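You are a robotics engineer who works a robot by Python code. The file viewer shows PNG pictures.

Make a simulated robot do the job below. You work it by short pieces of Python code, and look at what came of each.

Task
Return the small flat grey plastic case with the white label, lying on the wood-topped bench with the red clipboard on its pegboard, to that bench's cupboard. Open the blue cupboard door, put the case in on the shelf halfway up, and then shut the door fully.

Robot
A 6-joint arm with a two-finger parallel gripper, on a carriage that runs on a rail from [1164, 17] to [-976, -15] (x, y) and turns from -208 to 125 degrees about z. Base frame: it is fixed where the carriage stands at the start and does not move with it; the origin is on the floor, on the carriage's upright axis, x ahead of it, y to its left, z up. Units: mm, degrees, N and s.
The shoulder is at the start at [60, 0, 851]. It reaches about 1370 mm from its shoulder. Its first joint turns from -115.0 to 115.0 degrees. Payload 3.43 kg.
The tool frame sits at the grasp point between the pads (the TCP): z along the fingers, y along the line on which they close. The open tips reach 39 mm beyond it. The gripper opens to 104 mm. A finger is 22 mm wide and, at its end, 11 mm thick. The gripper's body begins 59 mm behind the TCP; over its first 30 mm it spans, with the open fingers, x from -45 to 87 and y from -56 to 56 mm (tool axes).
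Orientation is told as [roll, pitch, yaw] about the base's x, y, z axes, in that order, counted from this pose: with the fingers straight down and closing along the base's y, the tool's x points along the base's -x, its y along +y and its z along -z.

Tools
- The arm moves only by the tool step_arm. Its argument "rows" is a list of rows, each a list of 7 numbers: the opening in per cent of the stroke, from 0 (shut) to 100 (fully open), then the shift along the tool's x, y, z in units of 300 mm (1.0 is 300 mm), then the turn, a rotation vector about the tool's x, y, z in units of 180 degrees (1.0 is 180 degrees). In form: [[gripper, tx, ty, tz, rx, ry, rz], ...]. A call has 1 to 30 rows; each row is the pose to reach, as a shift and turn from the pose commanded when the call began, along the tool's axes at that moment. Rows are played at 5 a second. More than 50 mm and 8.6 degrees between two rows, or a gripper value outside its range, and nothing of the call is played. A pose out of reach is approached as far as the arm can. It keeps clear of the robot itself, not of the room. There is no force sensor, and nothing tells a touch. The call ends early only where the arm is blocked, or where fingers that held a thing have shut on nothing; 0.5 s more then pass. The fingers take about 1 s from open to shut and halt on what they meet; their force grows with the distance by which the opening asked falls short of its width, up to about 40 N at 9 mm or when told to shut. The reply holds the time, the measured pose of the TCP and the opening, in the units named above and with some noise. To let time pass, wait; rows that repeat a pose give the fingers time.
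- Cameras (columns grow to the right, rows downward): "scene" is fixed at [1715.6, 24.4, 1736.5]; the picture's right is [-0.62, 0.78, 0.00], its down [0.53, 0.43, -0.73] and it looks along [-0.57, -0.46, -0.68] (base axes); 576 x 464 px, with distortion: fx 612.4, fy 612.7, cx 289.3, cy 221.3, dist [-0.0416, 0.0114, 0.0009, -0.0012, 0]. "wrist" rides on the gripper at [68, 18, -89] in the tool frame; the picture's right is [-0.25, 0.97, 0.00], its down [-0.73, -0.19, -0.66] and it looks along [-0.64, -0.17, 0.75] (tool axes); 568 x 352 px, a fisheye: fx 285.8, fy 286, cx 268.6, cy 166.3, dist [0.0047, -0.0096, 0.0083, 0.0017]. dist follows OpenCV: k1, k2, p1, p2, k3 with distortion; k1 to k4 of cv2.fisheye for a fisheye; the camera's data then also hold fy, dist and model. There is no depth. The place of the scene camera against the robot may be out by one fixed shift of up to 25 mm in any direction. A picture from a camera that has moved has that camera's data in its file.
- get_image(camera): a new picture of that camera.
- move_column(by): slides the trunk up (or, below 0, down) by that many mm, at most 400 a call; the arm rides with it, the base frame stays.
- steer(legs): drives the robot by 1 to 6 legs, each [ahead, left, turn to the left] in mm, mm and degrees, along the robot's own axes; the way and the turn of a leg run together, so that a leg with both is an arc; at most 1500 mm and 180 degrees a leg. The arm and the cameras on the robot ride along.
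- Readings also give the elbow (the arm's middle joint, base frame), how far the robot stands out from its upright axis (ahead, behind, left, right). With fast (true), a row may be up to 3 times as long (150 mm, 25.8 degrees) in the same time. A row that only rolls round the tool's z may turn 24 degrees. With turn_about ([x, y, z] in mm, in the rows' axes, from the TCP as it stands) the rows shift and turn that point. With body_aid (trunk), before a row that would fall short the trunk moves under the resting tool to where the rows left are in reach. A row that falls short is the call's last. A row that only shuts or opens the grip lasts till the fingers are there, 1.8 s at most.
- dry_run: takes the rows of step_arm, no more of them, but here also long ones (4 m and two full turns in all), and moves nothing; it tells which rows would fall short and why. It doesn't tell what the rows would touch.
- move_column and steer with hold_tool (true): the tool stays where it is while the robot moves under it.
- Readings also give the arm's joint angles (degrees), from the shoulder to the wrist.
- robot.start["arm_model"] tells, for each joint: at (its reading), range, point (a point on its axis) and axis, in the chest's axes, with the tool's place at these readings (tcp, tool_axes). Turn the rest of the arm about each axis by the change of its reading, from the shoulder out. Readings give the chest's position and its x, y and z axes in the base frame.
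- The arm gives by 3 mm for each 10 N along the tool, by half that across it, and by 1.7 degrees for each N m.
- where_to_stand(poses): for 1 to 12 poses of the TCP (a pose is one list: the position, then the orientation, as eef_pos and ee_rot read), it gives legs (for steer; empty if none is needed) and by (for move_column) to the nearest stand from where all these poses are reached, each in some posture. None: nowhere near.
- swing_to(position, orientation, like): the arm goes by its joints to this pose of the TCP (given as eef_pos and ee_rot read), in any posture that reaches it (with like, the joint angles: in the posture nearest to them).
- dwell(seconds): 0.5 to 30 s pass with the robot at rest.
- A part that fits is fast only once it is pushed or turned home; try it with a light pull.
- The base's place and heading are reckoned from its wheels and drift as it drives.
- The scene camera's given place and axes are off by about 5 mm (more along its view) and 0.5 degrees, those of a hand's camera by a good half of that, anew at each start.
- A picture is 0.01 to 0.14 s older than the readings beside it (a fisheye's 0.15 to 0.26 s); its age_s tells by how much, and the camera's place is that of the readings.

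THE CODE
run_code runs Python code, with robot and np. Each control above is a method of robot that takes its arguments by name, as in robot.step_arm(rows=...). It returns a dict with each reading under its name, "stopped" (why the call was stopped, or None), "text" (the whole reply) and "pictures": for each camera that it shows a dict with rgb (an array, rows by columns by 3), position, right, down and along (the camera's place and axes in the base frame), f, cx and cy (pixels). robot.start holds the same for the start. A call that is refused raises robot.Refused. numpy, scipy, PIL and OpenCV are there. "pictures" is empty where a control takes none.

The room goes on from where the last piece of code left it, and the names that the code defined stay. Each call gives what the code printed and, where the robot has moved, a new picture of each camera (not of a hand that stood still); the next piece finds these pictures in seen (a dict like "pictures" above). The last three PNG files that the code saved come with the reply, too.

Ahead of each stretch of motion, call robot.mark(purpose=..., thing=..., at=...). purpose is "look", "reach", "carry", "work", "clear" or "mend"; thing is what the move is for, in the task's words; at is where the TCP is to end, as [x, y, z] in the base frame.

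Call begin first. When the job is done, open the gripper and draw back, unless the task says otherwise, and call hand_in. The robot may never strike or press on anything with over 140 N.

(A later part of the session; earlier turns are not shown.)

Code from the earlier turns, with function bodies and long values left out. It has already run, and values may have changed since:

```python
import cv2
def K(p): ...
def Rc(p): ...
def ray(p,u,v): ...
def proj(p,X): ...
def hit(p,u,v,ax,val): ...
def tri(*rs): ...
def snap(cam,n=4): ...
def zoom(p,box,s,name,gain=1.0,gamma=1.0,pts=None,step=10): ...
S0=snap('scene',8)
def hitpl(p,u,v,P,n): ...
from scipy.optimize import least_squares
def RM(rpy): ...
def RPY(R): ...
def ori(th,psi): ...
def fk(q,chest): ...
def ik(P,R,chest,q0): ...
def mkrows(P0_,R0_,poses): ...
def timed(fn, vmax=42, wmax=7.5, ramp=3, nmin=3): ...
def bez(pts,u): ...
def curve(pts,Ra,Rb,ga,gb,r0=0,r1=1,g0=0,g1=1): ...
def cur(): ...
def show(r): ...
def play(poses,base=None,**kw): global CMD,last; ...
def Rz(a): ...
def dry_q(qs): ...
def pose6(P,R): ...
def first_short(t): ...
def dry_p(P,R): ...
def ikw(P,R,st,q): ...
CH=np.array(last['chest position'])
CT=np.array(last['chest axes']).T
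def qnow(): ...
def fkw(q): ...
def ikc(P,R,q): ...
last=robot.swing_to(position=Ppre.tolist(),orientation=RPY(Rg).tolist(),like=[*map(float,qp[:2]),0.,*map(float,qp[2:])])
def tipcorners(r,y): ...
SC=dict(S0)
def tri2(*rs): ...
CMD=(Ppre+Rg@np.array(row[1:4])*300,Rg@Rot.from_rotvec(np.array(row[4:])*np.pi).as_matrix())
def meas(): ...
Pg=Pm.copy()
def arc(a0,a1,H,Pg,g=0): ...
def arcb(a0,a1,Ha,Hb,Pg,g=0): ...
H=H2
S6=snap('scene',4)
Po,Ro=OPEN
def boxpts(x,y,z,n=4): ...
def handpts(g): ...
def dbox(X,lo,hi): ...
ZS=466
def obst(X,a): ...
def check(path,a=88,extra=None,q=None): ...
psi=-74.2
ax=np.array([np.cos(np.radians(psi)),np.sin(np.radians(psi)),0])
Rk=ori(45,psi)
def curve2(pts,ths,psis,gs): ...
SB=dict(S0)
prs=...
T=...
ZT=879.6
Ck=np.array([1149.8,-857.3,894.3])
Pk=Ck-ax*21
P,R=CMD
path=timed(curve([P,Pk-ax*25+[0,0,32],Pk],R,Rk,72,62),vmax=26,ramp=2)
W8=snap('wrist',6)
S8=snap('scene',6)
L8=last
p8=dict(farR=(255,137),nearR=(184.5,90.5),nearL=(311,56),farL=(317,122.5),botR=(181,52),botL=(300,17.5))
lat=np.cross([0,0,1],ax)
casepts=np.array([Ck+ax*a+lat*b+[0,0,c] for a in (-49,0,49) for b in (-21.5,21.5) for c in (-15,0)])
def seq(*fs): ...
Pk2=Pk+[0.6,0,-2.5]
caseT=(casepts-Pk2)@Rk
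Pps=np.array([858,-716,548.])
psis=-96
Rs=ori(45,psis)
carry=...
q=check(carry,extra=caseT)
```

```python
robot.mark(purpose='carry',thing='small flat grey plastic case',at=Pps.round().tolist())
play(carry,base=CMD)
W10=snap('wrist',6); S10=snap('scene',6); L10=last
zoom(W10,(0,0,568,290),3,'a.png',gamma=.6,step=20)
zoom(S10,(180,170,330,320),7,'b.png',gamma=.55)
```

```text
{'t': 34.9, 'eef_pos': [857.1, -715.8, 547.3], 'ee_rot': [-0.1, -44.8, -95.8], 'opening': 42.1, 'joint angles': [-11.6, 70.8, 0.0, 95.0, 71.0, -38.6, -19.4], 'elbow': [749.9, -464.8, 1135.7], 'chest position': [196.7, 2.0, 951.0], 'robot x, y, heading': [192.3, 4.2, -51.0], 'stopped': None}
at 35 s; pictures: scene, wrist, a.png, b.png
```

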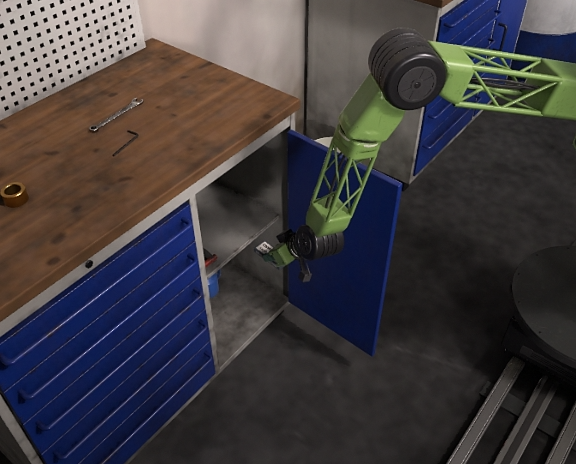

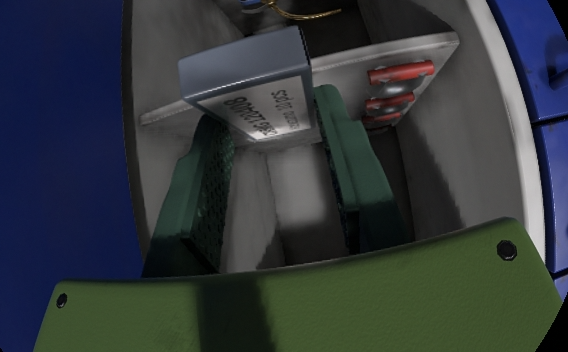

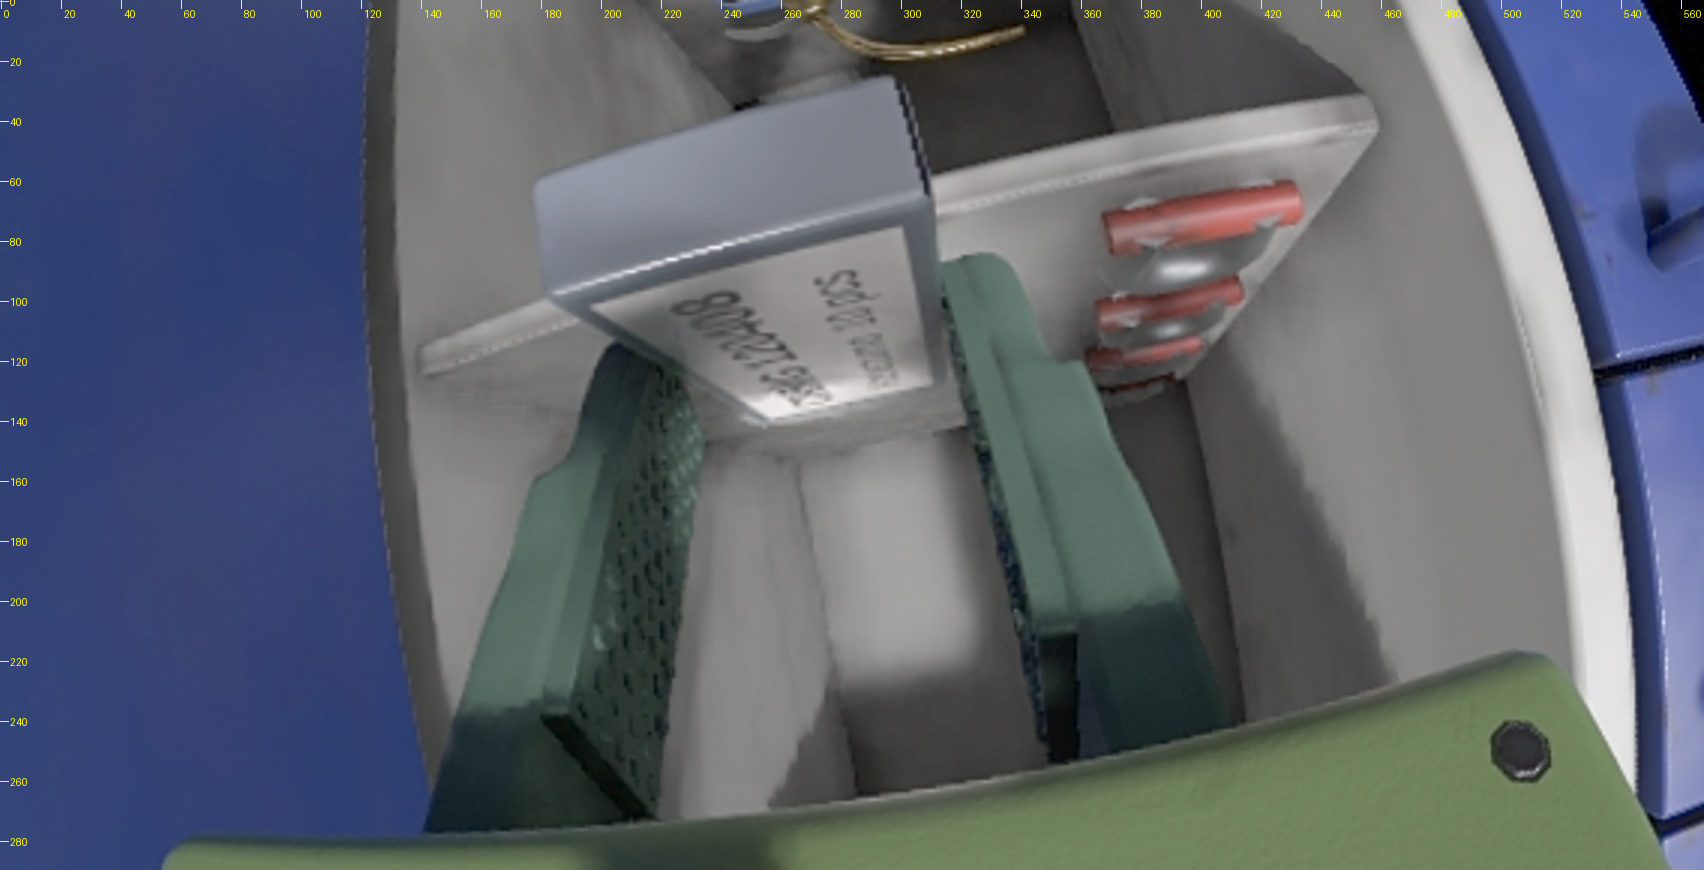

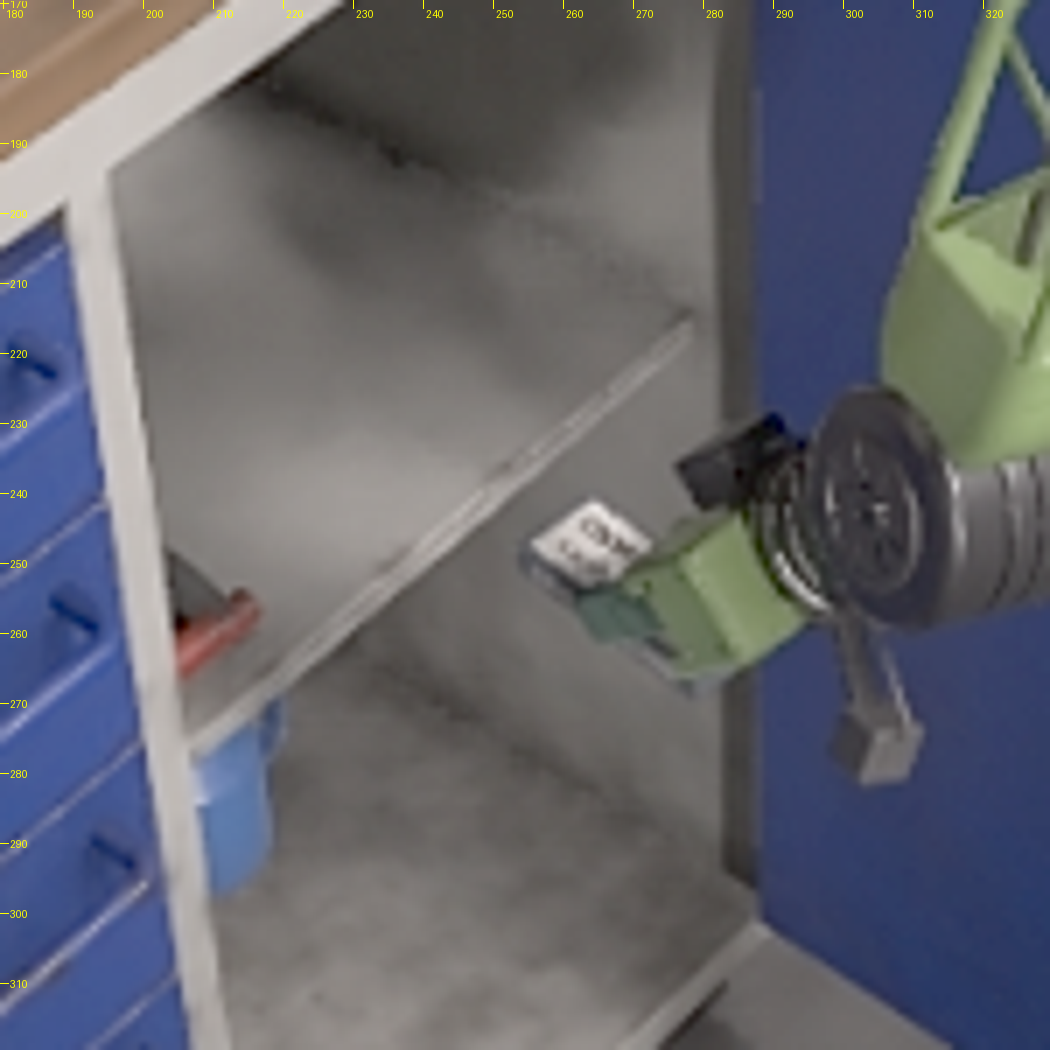

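```python
P10,R10=CMD
cT={k:(T[k][0]+[1.1,1.3,0]-Pk2)@Rk for k in T}
cw={k:P10+R10@v for k,v in cT.items()}
print({k:proj(SC,cw[k]).round(1).tolist() for k in ['farR','farL','botL']})
es=[]
for X,uv in [(cw['farR'],(264.3,240.3)),(cw['farL'],(253.6,247.6))]:
    o,d=ray(S0,*uv); es.append((X-o)-d*((X-o)@d))
SD=dict(S0); SD['position']=S0['position']+np.mean(es,0); print(np.round(es,1))
for S in (SC,SD):
    print('corner',tri(ray(S,278.7,214),ray(W10,139.5,125)))
    print('pin end',tri(ray(S,215.3,255.8),ray(W10,368,77)))
print(hit(W10,139.5,125,0,667),hit(W10,459.5,42.5,0,1021))
for z in (455,460,465,470):
    print(z,[hit(W10,*uv,2,z)[:2].round(1) for uv in [(139.5,125),(312,72),(380,56.5),(459.5,42.5)]],[hit(SD,*uv,2,z)[:2].round(1) for uv in [(278.7,214),(240,245.3),(206,274.3)]])
```

```text
{'farR': [[263.6, 240.8]], 'farL': [[252.6, 248.7]], 'botL': [[277.9, 271.4]]}
[[ 13.2   1.3 -10.7]
 [ 14.6   1.5 -11.5]]
corner (array([ 661.04271704, -871.29931532,  457.49833978]), [2.592276262268503, 2.5922762622687436])
pin end (array([ 925.0198001 , -883.87763675,  473.70646314]), [4.446677060630339, 4.446677060630179])
corner (array([ 663.81462424, -870.31155088,  457.82430732]), [1.054319095583807, 1.0543190955838841])
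pin end (array([ 926.2031105 , -885.81741456,  472.0975613 ]), [3.2029570688664313, 3.2029570688660916])
[ 667.         -868.11630047  458.65152068] [1021.         -849.46138696  463.99614485]
455 [array([ 659.2, -877.3]), array([ 874.6, -876.1]), array([ 944.5, -874.3]), array([1033.3, -871.6])] [array([ 660.4, -871.9]), array([ 835.8, -874. ]), array([ 979.6, -871.7])]
460 [array([ 669.9, -864.7]), array([ 875.2, -863.6]), array([ 941.8, -861.9]), array([1026.5, -859.3])] [array([ 664.6, -868.4]), array([ 839.3, -870.4]), array([ 982.5, -868.2])]
465 [array([ 680.5, -852.2]), array([ 875.8, -851. ]), array([ 939.1, -849.5]), array([1019.6, -847. ])] [array([ 668.8, -864.8]), array([ 842.9, -866.9]), array([ 985.5, -864.6])]
470 [array([ 691.2, -839.6]), array([ 876.4, -838.5]), array([ 936.5, -837. ]), array([1012.8, -834.7])] [array([ 673. , -861.3]), array([ 846.4, -863.4]), array([ 988.4, -861.1])]
at 35 s; pictures: none, as the robot has not moved
```

```python
ZS=458.5; hT=Pk2[2]-ZT
Rp=ori(45,-98); Pp=np.array([840,-926,ZS+hT])
path=timed(curve([P10,[846,-880,535],[840,-926,528],Pp+[0,0,9]],R10,Rp,28,28),vmax=26,ramp=3)
q=check(path,extra=caseT); t=robot.dry_run(rows=mkrows(*CMD,path))['text']; print(t, [p.round() for p in fkw(q)[2][2:5]])
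def minclear(q,keys):
    pts=fkw(q)[2]; X=np.linspace(pts[3],pts[4],20); o=obst(X,88); return min(o[k].min()-60 for k in keys)
assert 'every' in t and minclear(q,['door','top','rail'])>22
robot.mark(purpose='carry',thing='small flat grey plastic case',at=Pp.round().tolist())
play(path,base=CMD)
W11=snap('wrist',6); S11=snap('scene',6); L11=last
zoom(W11,(0,0,568,290),3,'a.png',gamma=.6,step=20)
zoom(S11,(180,90,330,290),6,'b.png',gamma=.55)
```

```text
[ 858. -723.  547.] [-11.  71.  94.  71. -38. -20.] 0.0 [('shelf', 82), ('door', 93), ('red', 94)]
[ 857. -736.  546.] [-11.  71.  93.  72. -38. -21.] 0.0 [('shelf', 72), ('red', 83), ('door', 90)]
[ 855. -756.  545.] [ -9.  72.  91.  72. -37. -23.] 0.0 [('shelf', 58), ('red', 67), ('door', 87)]
[ 853. -780.  543.] [ -8.  72.  89.  73. -36. -26.] 0.0 [('shelf', 48), ('red', 52), ('door', 82)]
[ 851. -803.  540.] [ -7.  73.  86.  75. -36. -29.] 0.0 [('shelf', 46), ('red', 46), ('door', 78)]
[ 849. -827.  538.] [ -6.  74.  84.  76. -35. -31.] 0.0 [('red', 37), ('shelf', 43), ('door', 73)]
[ 847. -850.  535.] [ -5.  75.  81.  78. -34. -35.] 0.0 [('red', 29), ('shelf', 40), ('door', 68)]
[ 845. -874.  532.] [ -4.  76.  78.  80. -33. -38.] 0.0 [('red', 31), ('shelf', 37), ('door', 62)]
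[ 843. -897.  527.] [ -3.  77.  75.  82. -33. -42.] 0.0 [('shelf', 32), ('red', 33), ('rail', 50)]
[ 841. -915.  519.] [ -2.  78.  72.  84. -32. -45.] 0.0 [('shelf', 24), ('red', 33), ('rail', 38)]
[ 840. -925.  510.] [ -1.  79.  70.  85. -32. -46.] 0.0 [('shelf', 15), ('red', 33), ('rail', 35)]
[ 840. -926.  503.] [ -1.  80.  69.  86. -32. -46.] 0.0 [('shelf', 8), ('red', 29), ('rail', 37)]
every row is in reach [array([ 682., -567., 1026.]), array([ 757., -654.,  923.]), array([ 861., -776.,  655.])]
{'t': 37.8, 'eef_pos': [840.0, -925.2, 503.2], 'ee_rot': [0.2, -45.1, -98.4], 'opening': 42.1, 'joint angles': [-1.4, 80.0, 0.0, 69.1, 85.7, -32.1, -46.0], 'elbow': [682.3, -568.5, 1027.2], 'chest position': [196.7, 2.1, 951.0], 'robot x, y, heading': [192.3, 4.2, -51.0], 'stopped': None}
at 38 s; pictures: scene, wrist, a.png, b.png
```

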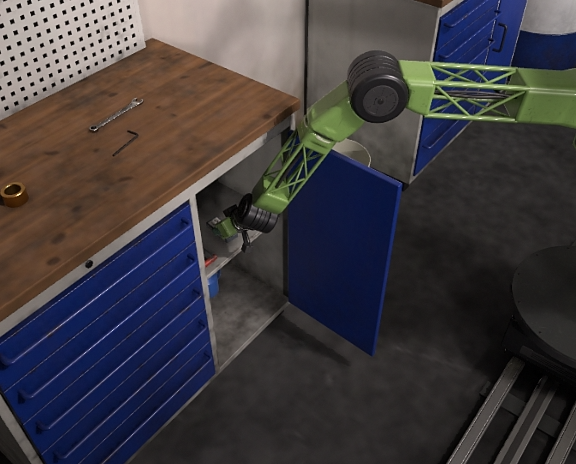

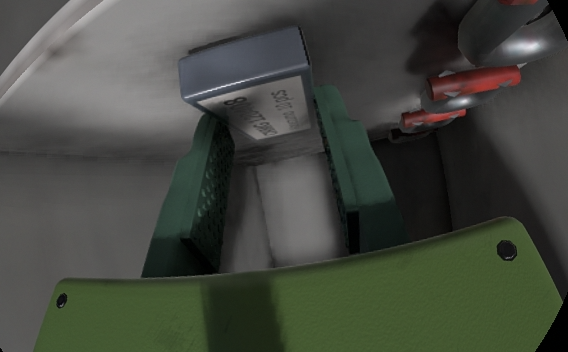

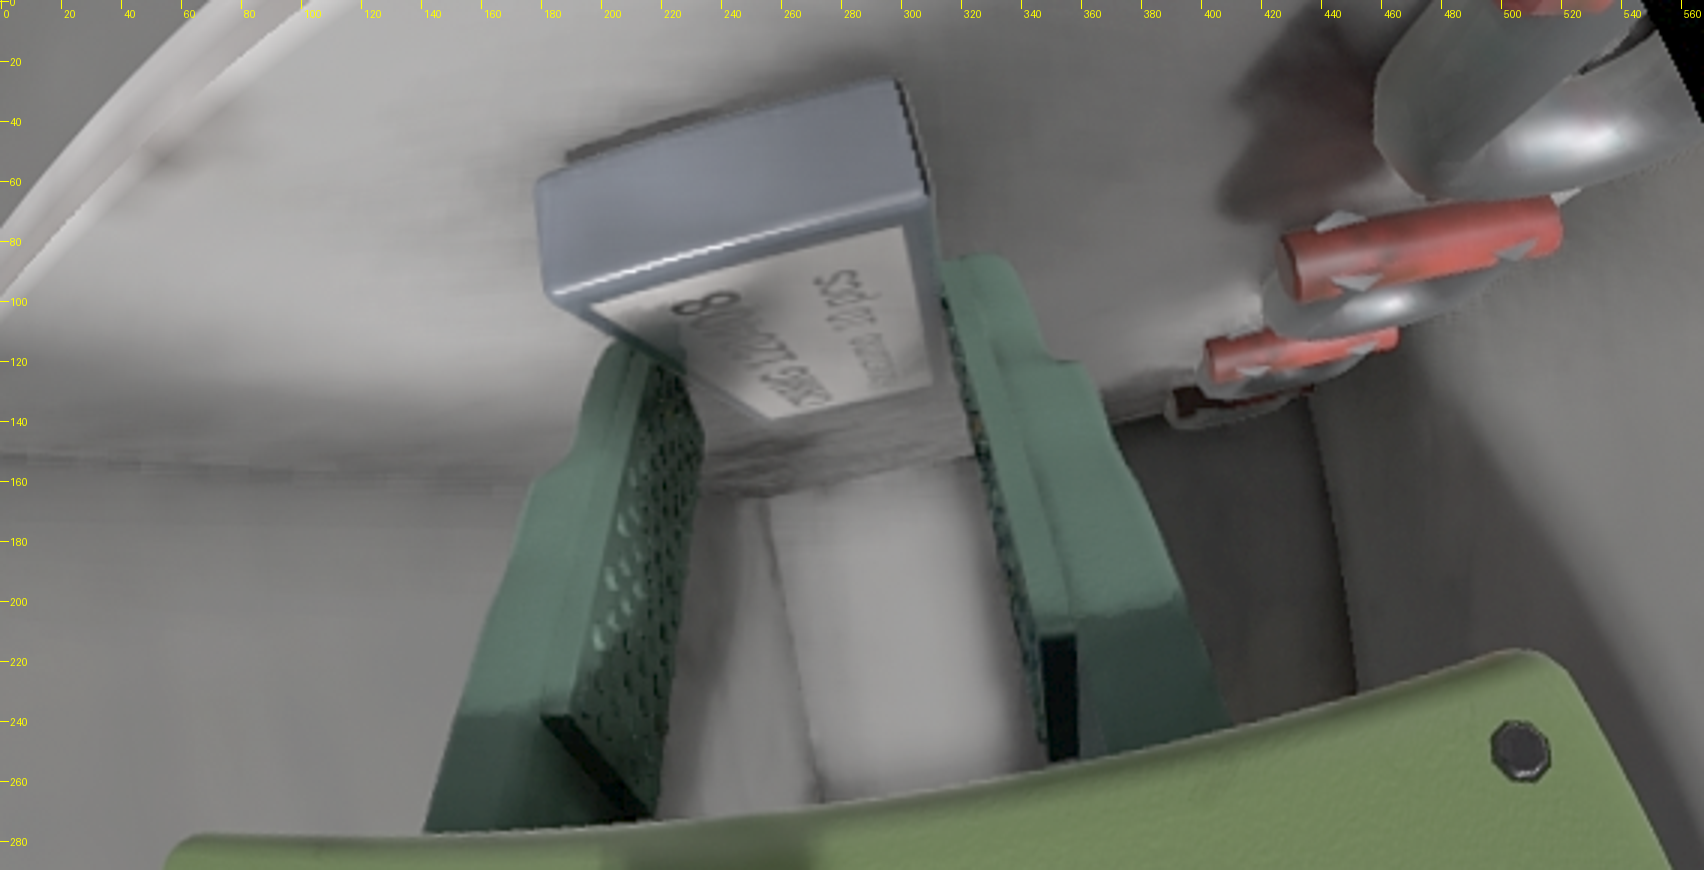

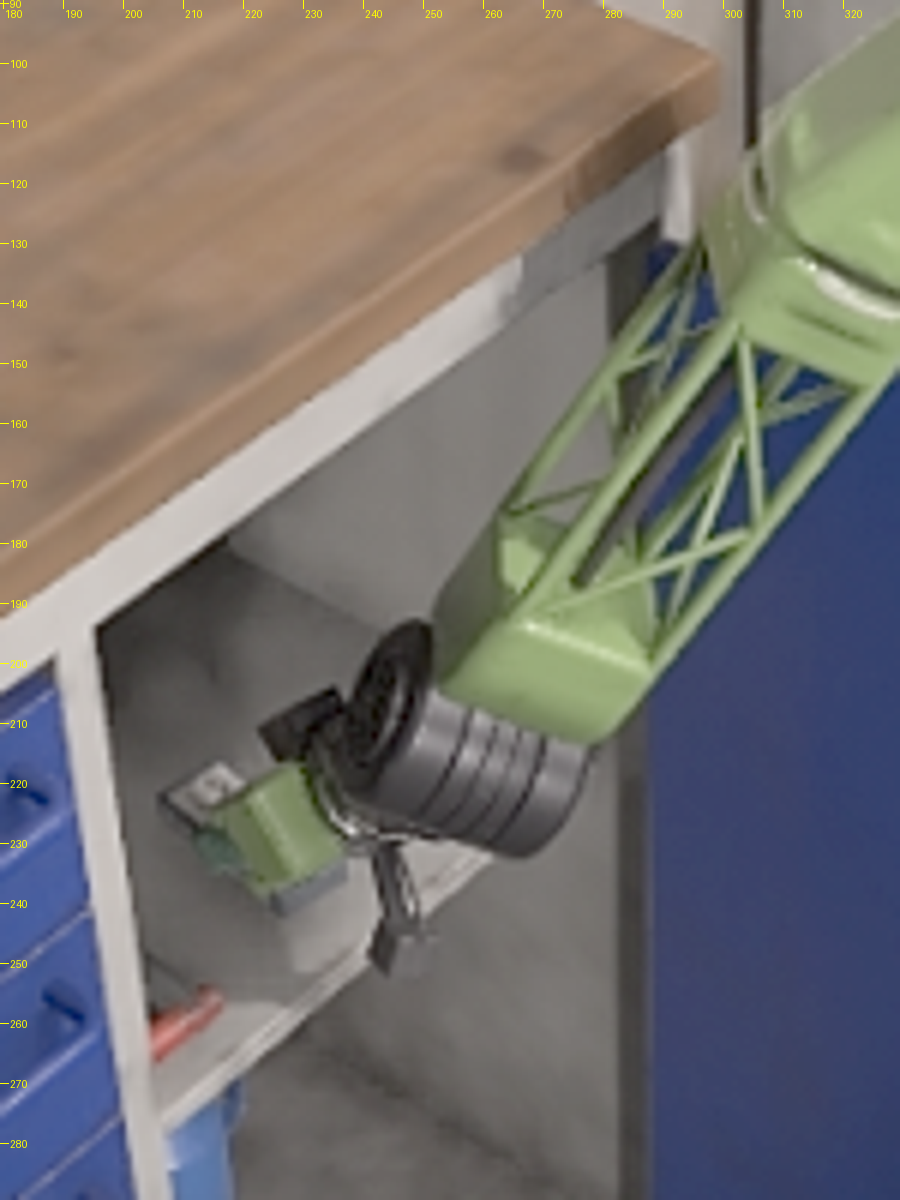

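```python
for z in (456,458,460,462,464):
    print(z,[hit(W11,*uv,2,z)[:2].round(1) for uv in [(0,106),(50,55),(116,0)]],[hit(W10,*uv,2,z)[:2].round(1) for uv in [(139.5,125),(185,110),(312,72)]])
print('side junction',[hit(W11,*uv,0,664).round(1) for uv in [(0,150),(100,156),(255,165)]])
print('pin2',tri(ray(W11,429.5,89),ray(W10,366,105.5)),tri(ray(W11,518,73),ray(W10,413,96)))
print(W11['position'],CMD[0], 'case bottom',CMD[0][2]-hT)
```

```text
456 [array([ 730.1, -865.8]), array([ 785.1, -865.8]), array([ 823., -865.])] [array([ 661.4, -874.8]), array([ 728.4, -877.7]), array([ 874.8, -873.6])]
458 [array([ 734.9, -864.2]), array([ 788. , -864.3]), array([ 824.7, -863.5])] [array([ 665.6, -869.8]), array([ 731.4, -872.6]), array([ 875. , -868.6])]
460 [array([ 739.7, -862.7]), array([ 791. , -862.7]), array([ 826.4, -861.9])] [array([ 669.9, -864.7]), array([ 734.4, -867.5]), array([ 875.2, -863.6])]
462 [array([ 744.4, -861.1]), array([ 793.9, -861.1]), array([ 828.1, -860.4])] [array([ 674.1, -859.7]), array([ 737.4, -862.5]), array([ 875.5, -858.5])]
464 [array([ 749.2, -859.5]), array([ 796.9, -859.6]), array([ 829.8, -858.8])] [array([ 678.4, -854.7]), array([ 740.4, -857.4]), array([ 875.7, -853.5])]
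side junction [array([ 664. , -888.6,  460.5]), array([ 664. , -987.1,  460.2]), array([  664. , -1382.7,   458.3])]
pin2 (array([  932.40958381, -1003.16713813,   471.86503885]), [0.9925766497791464, 0.9925766497794222]) (array([1000.39686837, -994.6127542 ,  473.84428728]), [1.1240306828435485, 1.1240306828434663])
[ 874.  -818.6  516.2] [ 840.  -926.   503.1] case bottom 467.5
at 38 s; pictures: none, as the robot has not moved
```

```python
ZS=460.3; Pp=np.array([840,-926,494.6])
robot.mark(purpose='carry',thing='small flat grey plastic case',at=Pp.round().tolist())
play([(Pp+[0,0,4.5],Rp,28),(Pp+[0,0,1.5],Rp,28),(Pp,Rp,28)],base=CMD)
W12=snap('wrist',6)
zoom(W12,(120,0,420,180),4,'a.png',gamma=.6,step=20)
```

```text
{'t': 38.5, 'eef_pos': [839.3, -925.6, 499.7], 'ee_rot': [0.2, -45.1, -98.4], 'opening': 42.1, 'joint angles': [-1.4, 80.3, 0.0, 68.8, 85.8, -32.1, -46.0], 'elbow': [680.4, -567.6, 1023.7], 'chest position': [196.4, 2.5, 951.2], 'robot x, y, heading': [192.3, 4.2, -51.0], 'stopped': None}
at 39 s; pictures: scene, wrist, a.png
```

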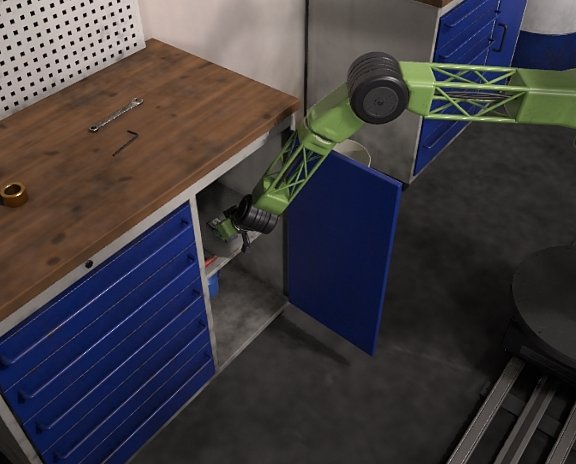

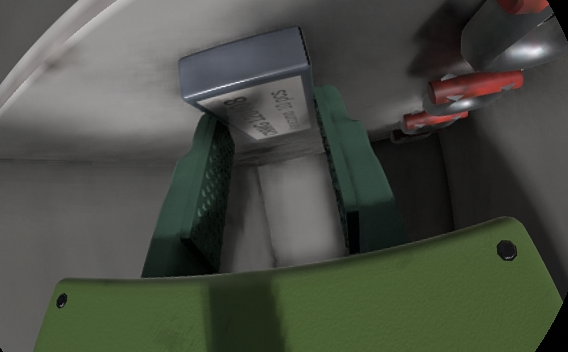

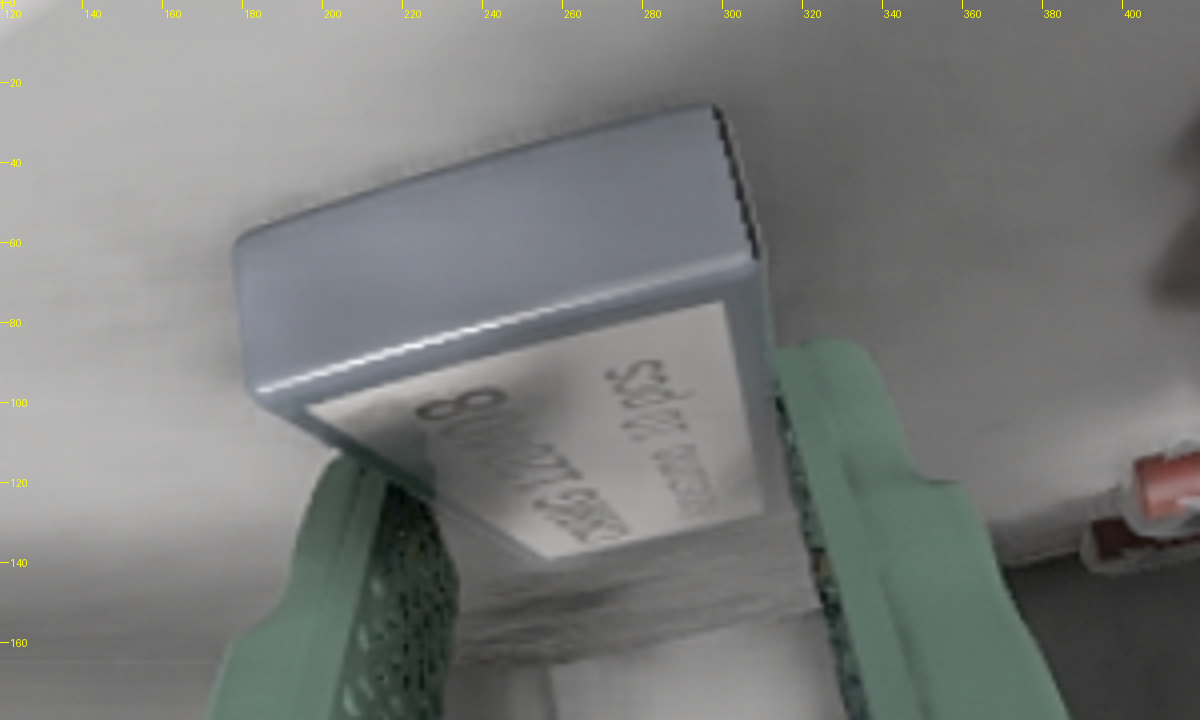

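```python
ZS=464.3
Pr=np.array([840,-926,499.2]); axp=np.array([np.cos(np.radians(-98)),np.sin(np.radians(-98)),0])
Pw=Pr-axp*130+[0,0,42]
path=[(Pr,Rp,28),(Pr,Rp,56)]+timed(curve([Pr,Pr-axp*15+[0,0,32],Pw],Rp,Rp,56,56),vmax=28,ramp=2)
check(path)
robot.mark(purpose='clear',thing='small flat grey plastic case',at=Pw.round().tolist())
play(path,base=CMD)
W13=snap('wrist',6); S13=snap('scene',6)
cs={k:Pr+[0,0,.5]+Rp@v for k,v in cT.items()}
zoom(W13,(100,0,460,200),4,'a.png',gamma=.6,step=20,pts=proj(W13,list(cs.values())))
zoom(S13,(180,170,330,320),7,'b.png',gamma=.55)
```

```text
[ 840. -926.  499.] [ -1.  80.  69.  86. -32. -46.] 0.0 [('shelf', 0), ('red', 20), ('rail', 38)]
[ 840. -926.  499.] [ -1.  80.  69.  86. -32. -46.] 0.0 [('shelf', 0), ('red', 20), ('rail', 38)]
[ 841. -920.  508.] [ -2.  79.  70.  85. -32. -45.] 0.0 [('shelf', 7), ('red', 25), ('rail', 39)]
[ 843. -903.  519.] [ -2.  78.  73.  84. -33. -43.] 0.0 [('shelf', 19), ('red', 22), ('rail', 48)]
[ 847. -879.  528.] [ -4.  76.  77.  82. -34. -40.] 0.0 [('red', 22), ('shelf', 28), ('door', 63)]
[ 850. -854.  534.] [ -5.  75.  80.  80. -34. -36.] 0.0 [('red', 18), ('shelf', 34), ('door', 71)]
[ 854. -828.  538.] [ -6.  74.  83.  79. -35. -33.] 0.0 [('red', 24), ('shelf', 38), ('door', 79)]
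[ 857. -808.  540.] [ -7.  74.  85.  78. -36. -31.] 0.0 [('red', 38), ('shelf', 47), ('door', 84)]
[ 858. -797.  541.] [ -8.  73.  86.  78. -36. -30.] 0.0 [('red', 46), ('shelf', 54), ('door', 87)]
{'t': 41.0, 'eef_pos': [856.3, -795.5, 539.8], 'ee_rot': [0.0, -44.9, -97.9], 'opening': 58.0, 'joint angles': [-7.7, 73.2, 0.0, 85.7, 77.8, -36.2, -29.8], 'elbow': [725.3, -504.4, 1105.7], 'chest position': [196.7, 2.1, 951.0], 'robot x, y, heading': [192.3, 4.2, -51.0], 'stopped': None}
at 41 s; pictures: scene, wrist, a.png, b.png
```

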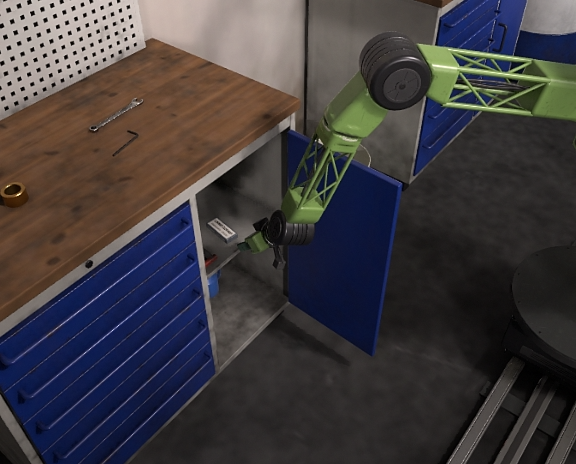

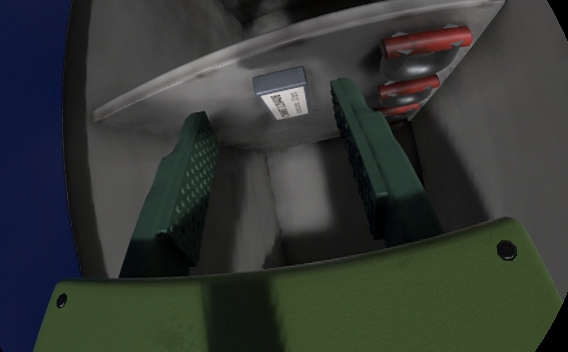

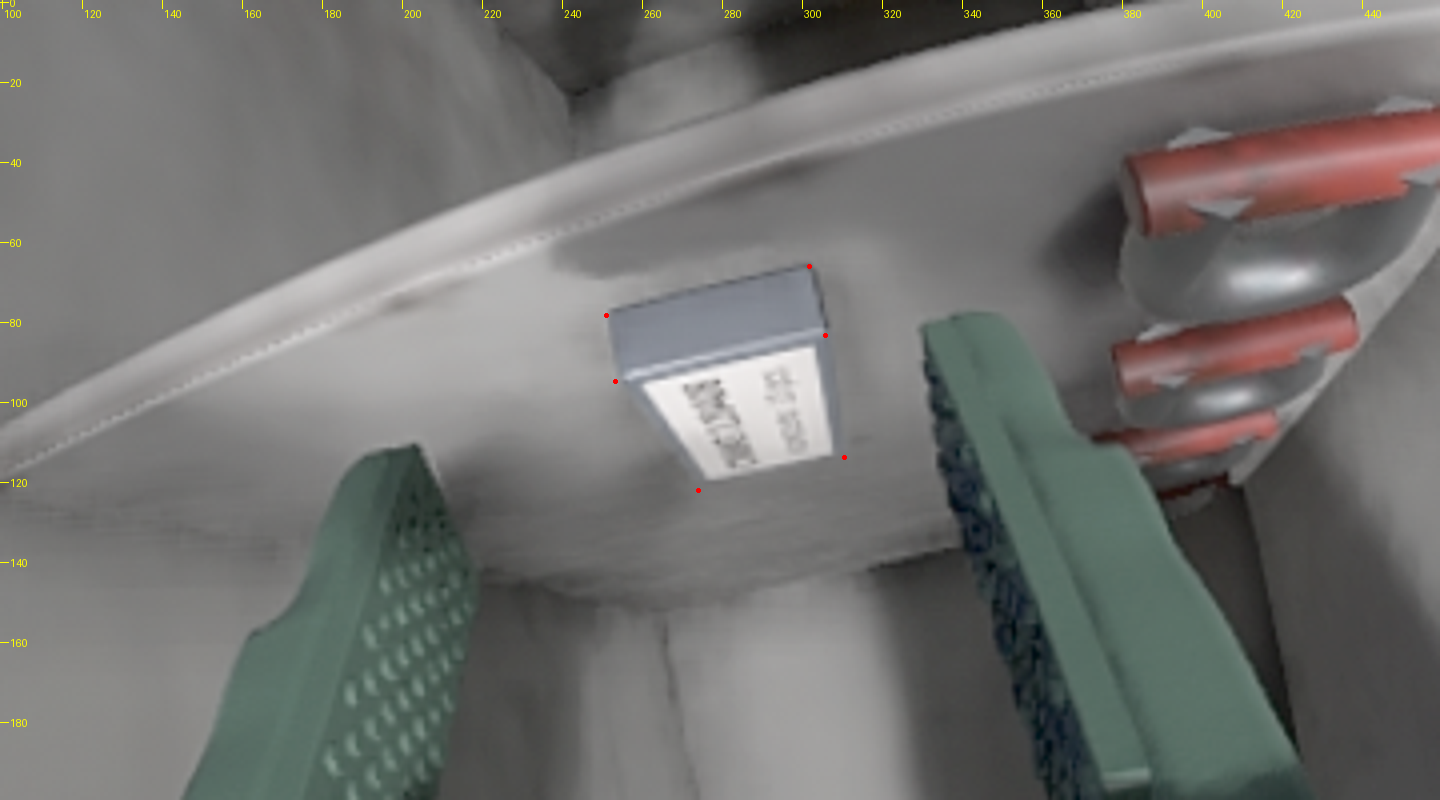

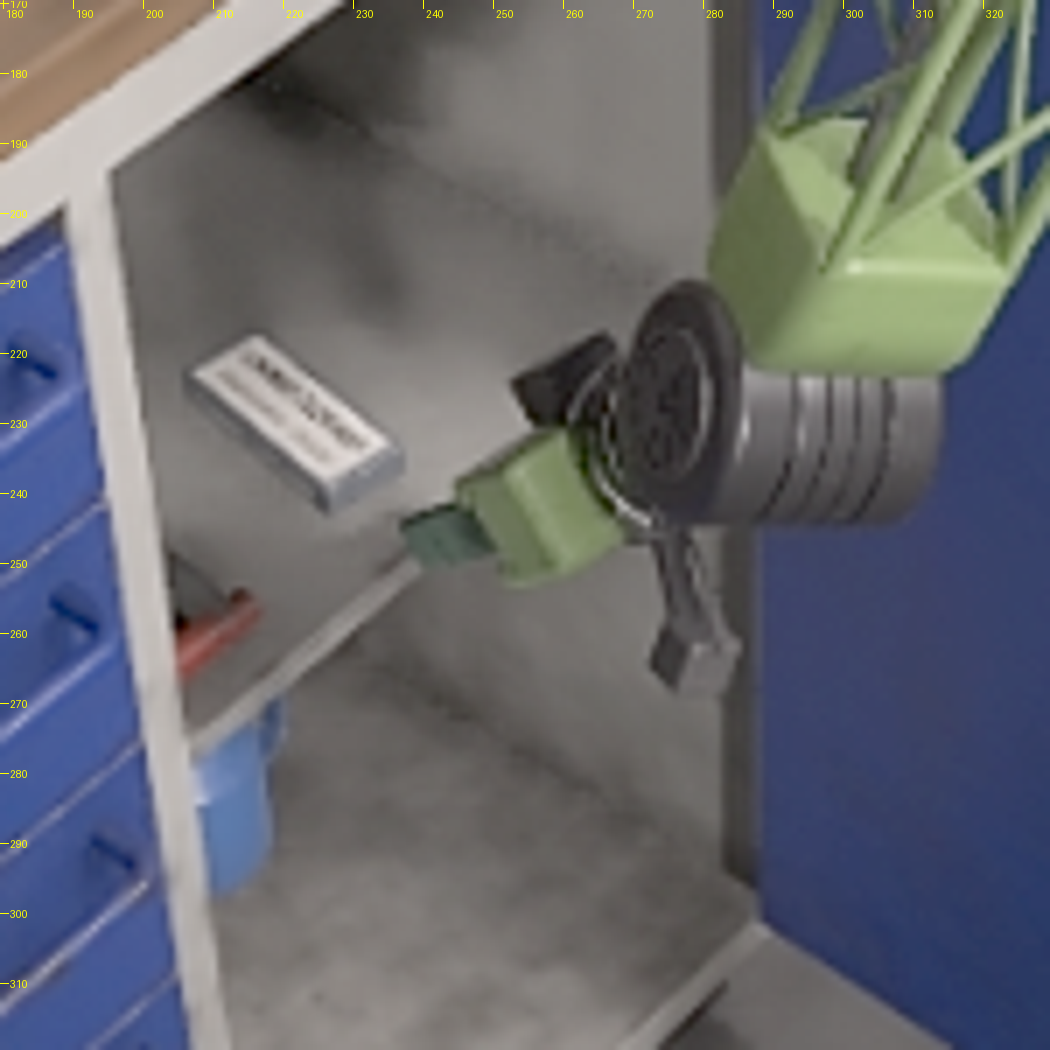

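```python
from scipy.special import comb
SH=CT@np.array([60,0,0.])+CH; hd=np.degrees(np.arctan2(CT[1,0],CT[0,0]))
def armpts(P,R):
    Wp=P-214.5*R[:,2]; v=Wp-SH; r=np.hypot(v[0],v[1]); D=np.linalg.norm(v); az=np.degrees(np.arctan2(v[1],v[0]))
    el=np.arctan2(v[2],r)+np.arccos(np.clip((691.6**2+D*D-462.4**2)/(2*691.6*D),-1,1))
    E=SH+691.6*np.array([np.cos(el)*v[0]/r,np.cos(el)*v[1]/r,np.sin(el)]); return Wp,E,hd-az,D
HP=handpts(50)
def doorclear(P,R):
    Wp,E,q1,D=armpts(P,R)
    X=np.vstack([HP@R.T+P,np.linspace(Wp,E,10)]); r=np.r_[np.zeros(len(HP)),np.full(10,72)]
    Dd=(X-H)@Rz(88.7)
    return min((dbox(Dd,(0,-20,105),(350,1,805))-r).min(),(dbox(Dd,(308,0,430),(322,44,570))-r).min()+8),q1,D
Pa=Po+np.array([-60,-1,10]); P,R=CMD
A=np.r_[P,45,-98]; B=np.r_[Pa,52,-1.3]
def solve(init):
    n=len(init)+1; us=np.linspace(0,1,50); Bm=np.array([[comb(n,i)*u**i*(1-u)**(n-i) for i in range(n+1)] for u in us])
    def res(x):
        C=np.vstack([A,x.reshape(-1,5),B]); Y=Bm@C; w=np.array([1,1,1,5,3.5])
        c=np.array([doorclear(y[:3],ori(y[3],y[4])) for y in Y])
        return np.r_[(np.diff(Y,axis=0)*w).ravel()*.3,(np.diff(Y,2,axis=0)*w).ravel(),3*np.maximum(0,42-c[:,0]),30*np.maximum(0,np.abs(c[:,1])-19.3),3*np.maximum(0,505-c[:,2])]
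    o=least_squares(res,np.array(init,float).ravel(),max_nfev=40); C=np.vstack([A,o.x.reshape(-1,5),B]); Y=Bm@C
    print('len',np.linalg.norm(np.diff(Y[:,:3],axis=0),axis=1).sum(),o.cost); return C
Ca=solve([[870,-650,540,46,-85],[930,-480,540,47,-40],[860,-390,540,48,-25],[680,-340,530,50,-25],[570,-350,525,52,-5]])
pathA=timed(curve2(Ca[:,:3],Ca[:,3],Ca[:,4],[56,45]),vmax=40,ramp=3); print(len(pathA)); check(pathA); print(robot.dry_run(rows=mkrows(*CMD,pathA))['text'])
```

```text
len 746.7394360387202 909.0993775724454
24
[ 858. -786.  542.] [ -8.  73.  87.  76. -36. -28.] 0.0 [('red', 57), ('shelf', 62), ('door', 87)]
[ 859. -764.  542.] [ -9.  72.  90.  72. -37. -24.] 0.0 [('red', 79), ('shelf', 80), ('door', 87)]
[ 862. -730.  542.] [-11.  71.  94.  66. -36. -19.] 0.0 [('door', 86), ('shelf', 107), ('red', 115)]
[ 866. -691.  541.] [-12.  70.  98.  60. -36. -14.] 0.0 [('door', 84), ('drw', 136), ('shelf', 141)]
[ 869. -652.  541.] [-14.  69. 103.  52. -36. -10.] 0.0 [('door', 80), ('drw', 163), ('dh', 169)]
[ 870. -612.  542.] [-15.  69. 107.  45. -37.  -5.] 0.0 [('door', 73), ('dh', 194), ('drw', 198)]
[ 867. -573.  545.] [-17.  68. 111.  37. -38.  -1.] 0.0 [('door', 64), ('dh', 228), ('drw', 239)]
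[ 859. -535.  550.] [-18.  67. 116.  30. -41.   2.] 0.0 [('door', 56), ('dh', 267), ('drw', 281)]
[ 846. -499.  557.] [-19.  66. 121.  23. -45.   5.] 0.0 [('door', 53), ('dh', 309), ('side', 310)]
[ 829. -464.  565.] [-19.  66. 126.  16. -50.   5.] 0.0 [('door', 46), ('side', 334), ('shelf', 350)]
[ 809. -434.  574.] [-19.  65. 131.  10. -54.   4.] 0.0 [('door', 43), ('side', 356), ('top', 369)]
[ 789. -410.  580.] [-18.  65. 135.   3. -57.   2.] 0.0 [('door', 41), ('top', 368), ('side', 373)]
[ 769. -392.  584.] [-17.  65. 138.  -3. -59.  -2.] 0.0 [('door', 41), ('top', 362), ('rail', 383)]
[ 749. -379.  586.] [-15.  65. 140.  -8. -59.  -6.] 0.0 [('door', 42), ('top', 351), ('rail', 372)]
[ 728. -370.  584.] [-13.  65. 141. -14. -57. -11.] 0.0 [('door', 43), ('top', 336), ('rail', 358)]
[ 705. -366.  579.] [-11.  66. 142. -18. -55. -17.] 0.0 [('door', 44), ('top', 317), ('rail', 339)]
[ 676. -368.  570.] [ -8.  66. 143. -23. -53. -24.] 0.0 [('door', 41), ('top', 289), ('rail', 311)]
[ 642. -379.  555.] [ -3.  68. 143. -27. -52. -31.] 0.0 [('door', 46), ('top', 248), ('rail', 270)]
[ 610. -397.  540.] [  2.  70. 143. -31. -53. -36.] 0.0 [('door', 47), ('top', 205), ('rail', 227)]
[ 582. -421.  527.] [  8.  73. 142. -37. -56. -38.] 0.0 [('door', 61), ('top', 171), ('rail', 193)]
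[ 564. -450.  520.] [ 14.  75. 140. -43. -60. -37.] 0.0 [('door', 77), ('top', 162), ('rail', 182)]
[ 560. -475.  519.] [ 17.  76. 138. -48. -64. -35.] 0.0 [('door', 79), ('top', 165), ('rail', 184)]
[ 564. -492.  521.] [ 19.  76. 136. -51. -67. -33.] 0.0 [('door', 75), ('top', 167), ('rail', 185)]
[ 568. -502.  523.] [ 19.  76. 135. -53. -68. -31.] 0.0 [('door', 70), ('top', 167), ('rail', 184)]
every row is in reach
at 41 s; pictures: scene, wrist
```

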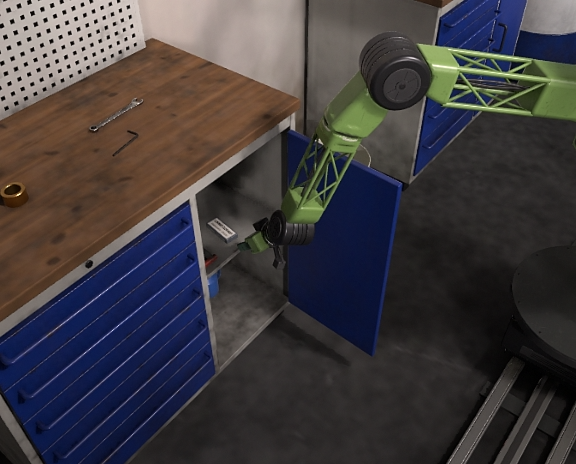

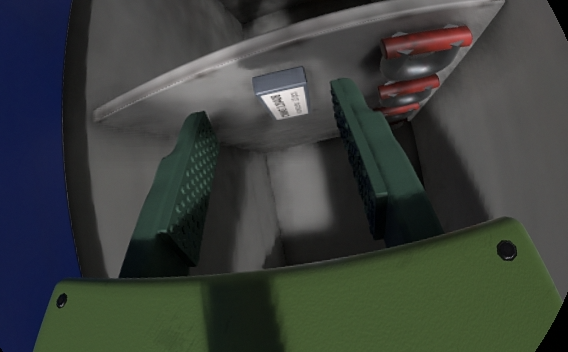

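```python
robot.mark(purpose='reach',thing='blue cupboard door (handle)',at=Pa.round().tolist())
play(pathA,base=CMD)
W14=snap('wrist',6); S14=snap('scene',6)
hb=[H+Rz(88)@(np.array([982.3,-776.5,z])-H) for z in (442,500,560)]
zoom(W14,(160,0,400,260),4,'a.png',gamma=.6,step=20,pts=proj(W14,hb))
print('door shift px',cv2.phaseCorrelate(S6['rgb'][300:370,330:400,2].astype(np.float32),S14['rgb'][300:370,330:400,2].astype(np.float32)))
```

```text
{'t': 46.3, 'eef_pos': [568.1, -502.3, 522.1], 'ee_rot': [0.3, -52.1, -1.5], 'opening': 46.0, 'joint angles': [19.2, 76.0, 0.0, 134.9, -52.7, -67.6, -31.1], 'elbow': [466.1, -683.1, 1073.3], 'chest position': [196.8, 1.9, 951.0], 'robot x, y, heading': [192.3, 4.2, -51.0], 'stopped': None}
door shift px ((0.1889893318544864, -0.05142281726894282), 1.033915372726358)
at 46 s; pictures: scene, wrist, a.png
```

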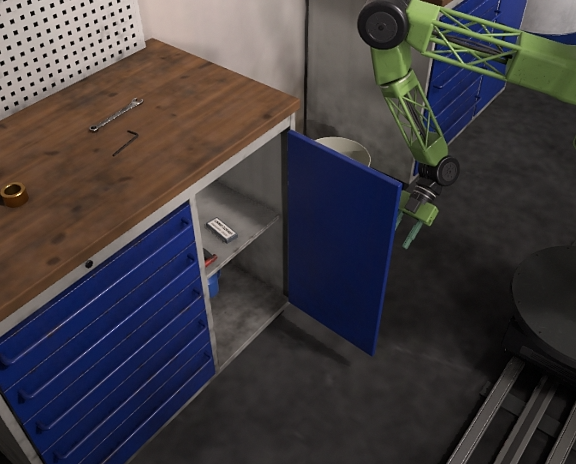

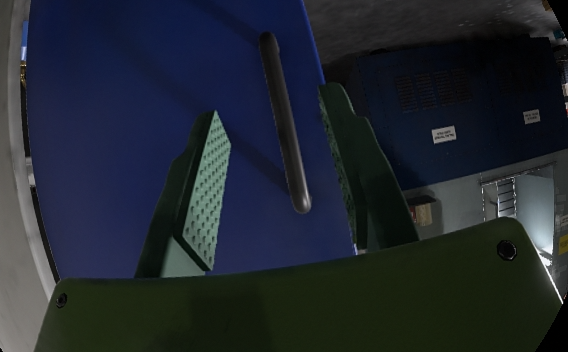

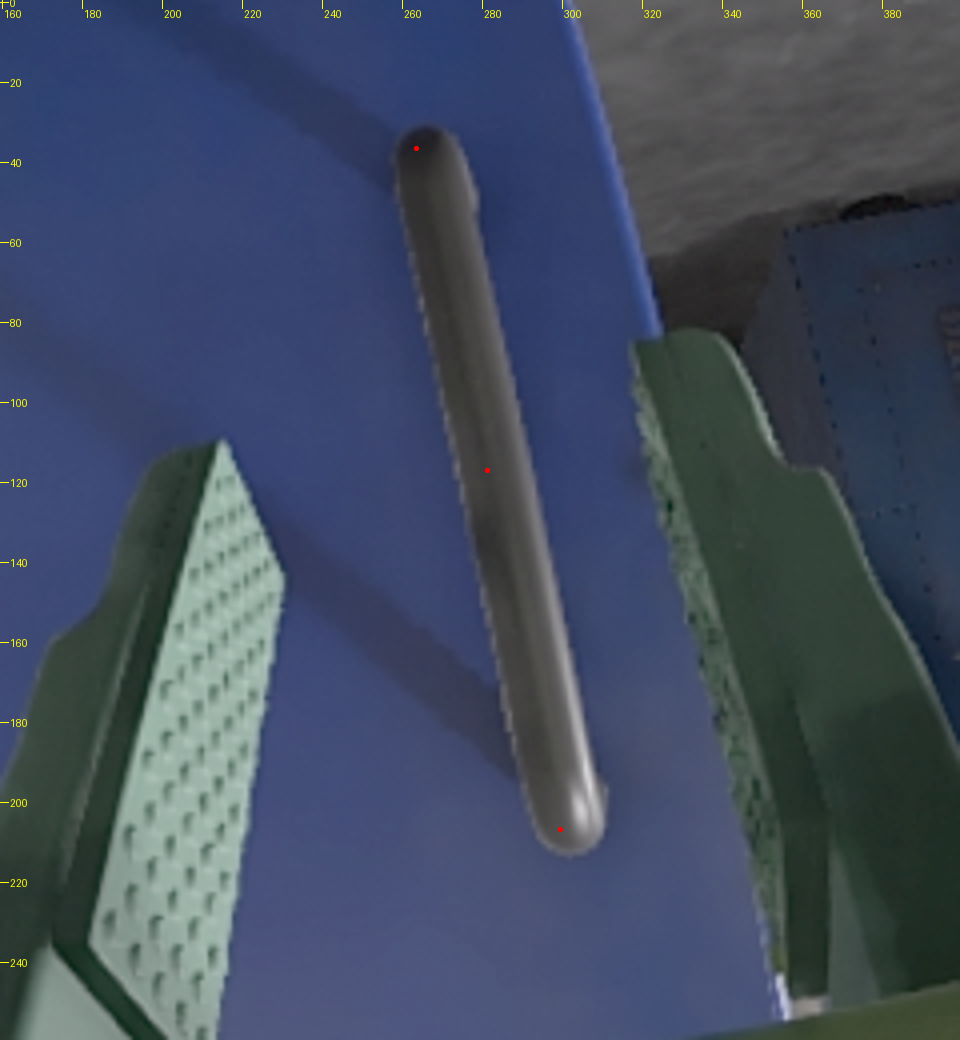

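```python
H=np.array([671.2,-816,0.])
Pq,Rq,_=arc(88,88,H,Pg)(0); P,R=CMD
path=timed(curve([P,Pq+[-25,0.5,2],Pq],R,Rq,45,32),vmax=22,ramp=2)+[(Pq,Rq,0)]
robot.mark(purpose='reach',thing='blue cupboard door (handle)',at=Pq.round().tolist())
play(path,base=CMD)
assert 9<last['opening']<14 and last['stopped'] is None and np.linalg.norm(cur()[0]-Pq)<4
angs=[87,85,82]+list(np.linspace(78,14,15))+[10,6.8,4.2,2.3,1,0.1,-0.5]
path=[arc(a,a,H,Pg)(0) for a in angs]
t=robot.dry_run(rows=mkrows(*CMD,path))['text']; print(t); assert 'every' in t
robot.mark(purpose='work',thing='blue cupboard door (shut it)',at=path[-1][0].round().tolist())
play(path,base=CMD); print('cmd',CMD[0],'first grasp',Pg)
W15=snap('wrist',6); S15=snap('scene',8)
zoom(S15,(175,170,235,230),12,'a.png',gamma=.7); zoom(S0,(175,170,235,230),12,'b.png',gamma=.7)
```

```text
{'t': 48.3, 'eef_pos': [628.9, -502.7, 511.5], 'ee_rot': [0.3, -52.2, -1.4], 'opening': 11.8, 'joint angles': [12.9, 76.0, 0.0, 131.7, -49.1, -68.0, -26.3], 'elbow': [537.6, -653.3, 1071.7], 'chest position': [196.7, 2.1, 951.0], 'robot x, y, heading': [192.3, 4.2, -51.0], 'stopped': None}
every row is in reach
{'t': 53.6, 'eef_pos': [983.7, -761.8, 511.9], 'ee_rot': [-0.1, -51.4, -89.5], 'opening': 11.8, 'joint angles': [-14.5, 78.9, 0.0, 75.1, 76.8, -40.1, -33.2], 'elbow': [789.0, -447.2, 1036.7], 'chest position': [196.7, 2.1, 951.0], 'robot x, y, heading': [192.2, 4.2, -50.9], 'stopped': None}
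cmd [ 984.22107895 -765.56371714  513.18819673] first grasp [ 983.76902606 -762.83404804  513.18819673]
at 54 s; pictures: scene, wrist, a.png, b.png
```

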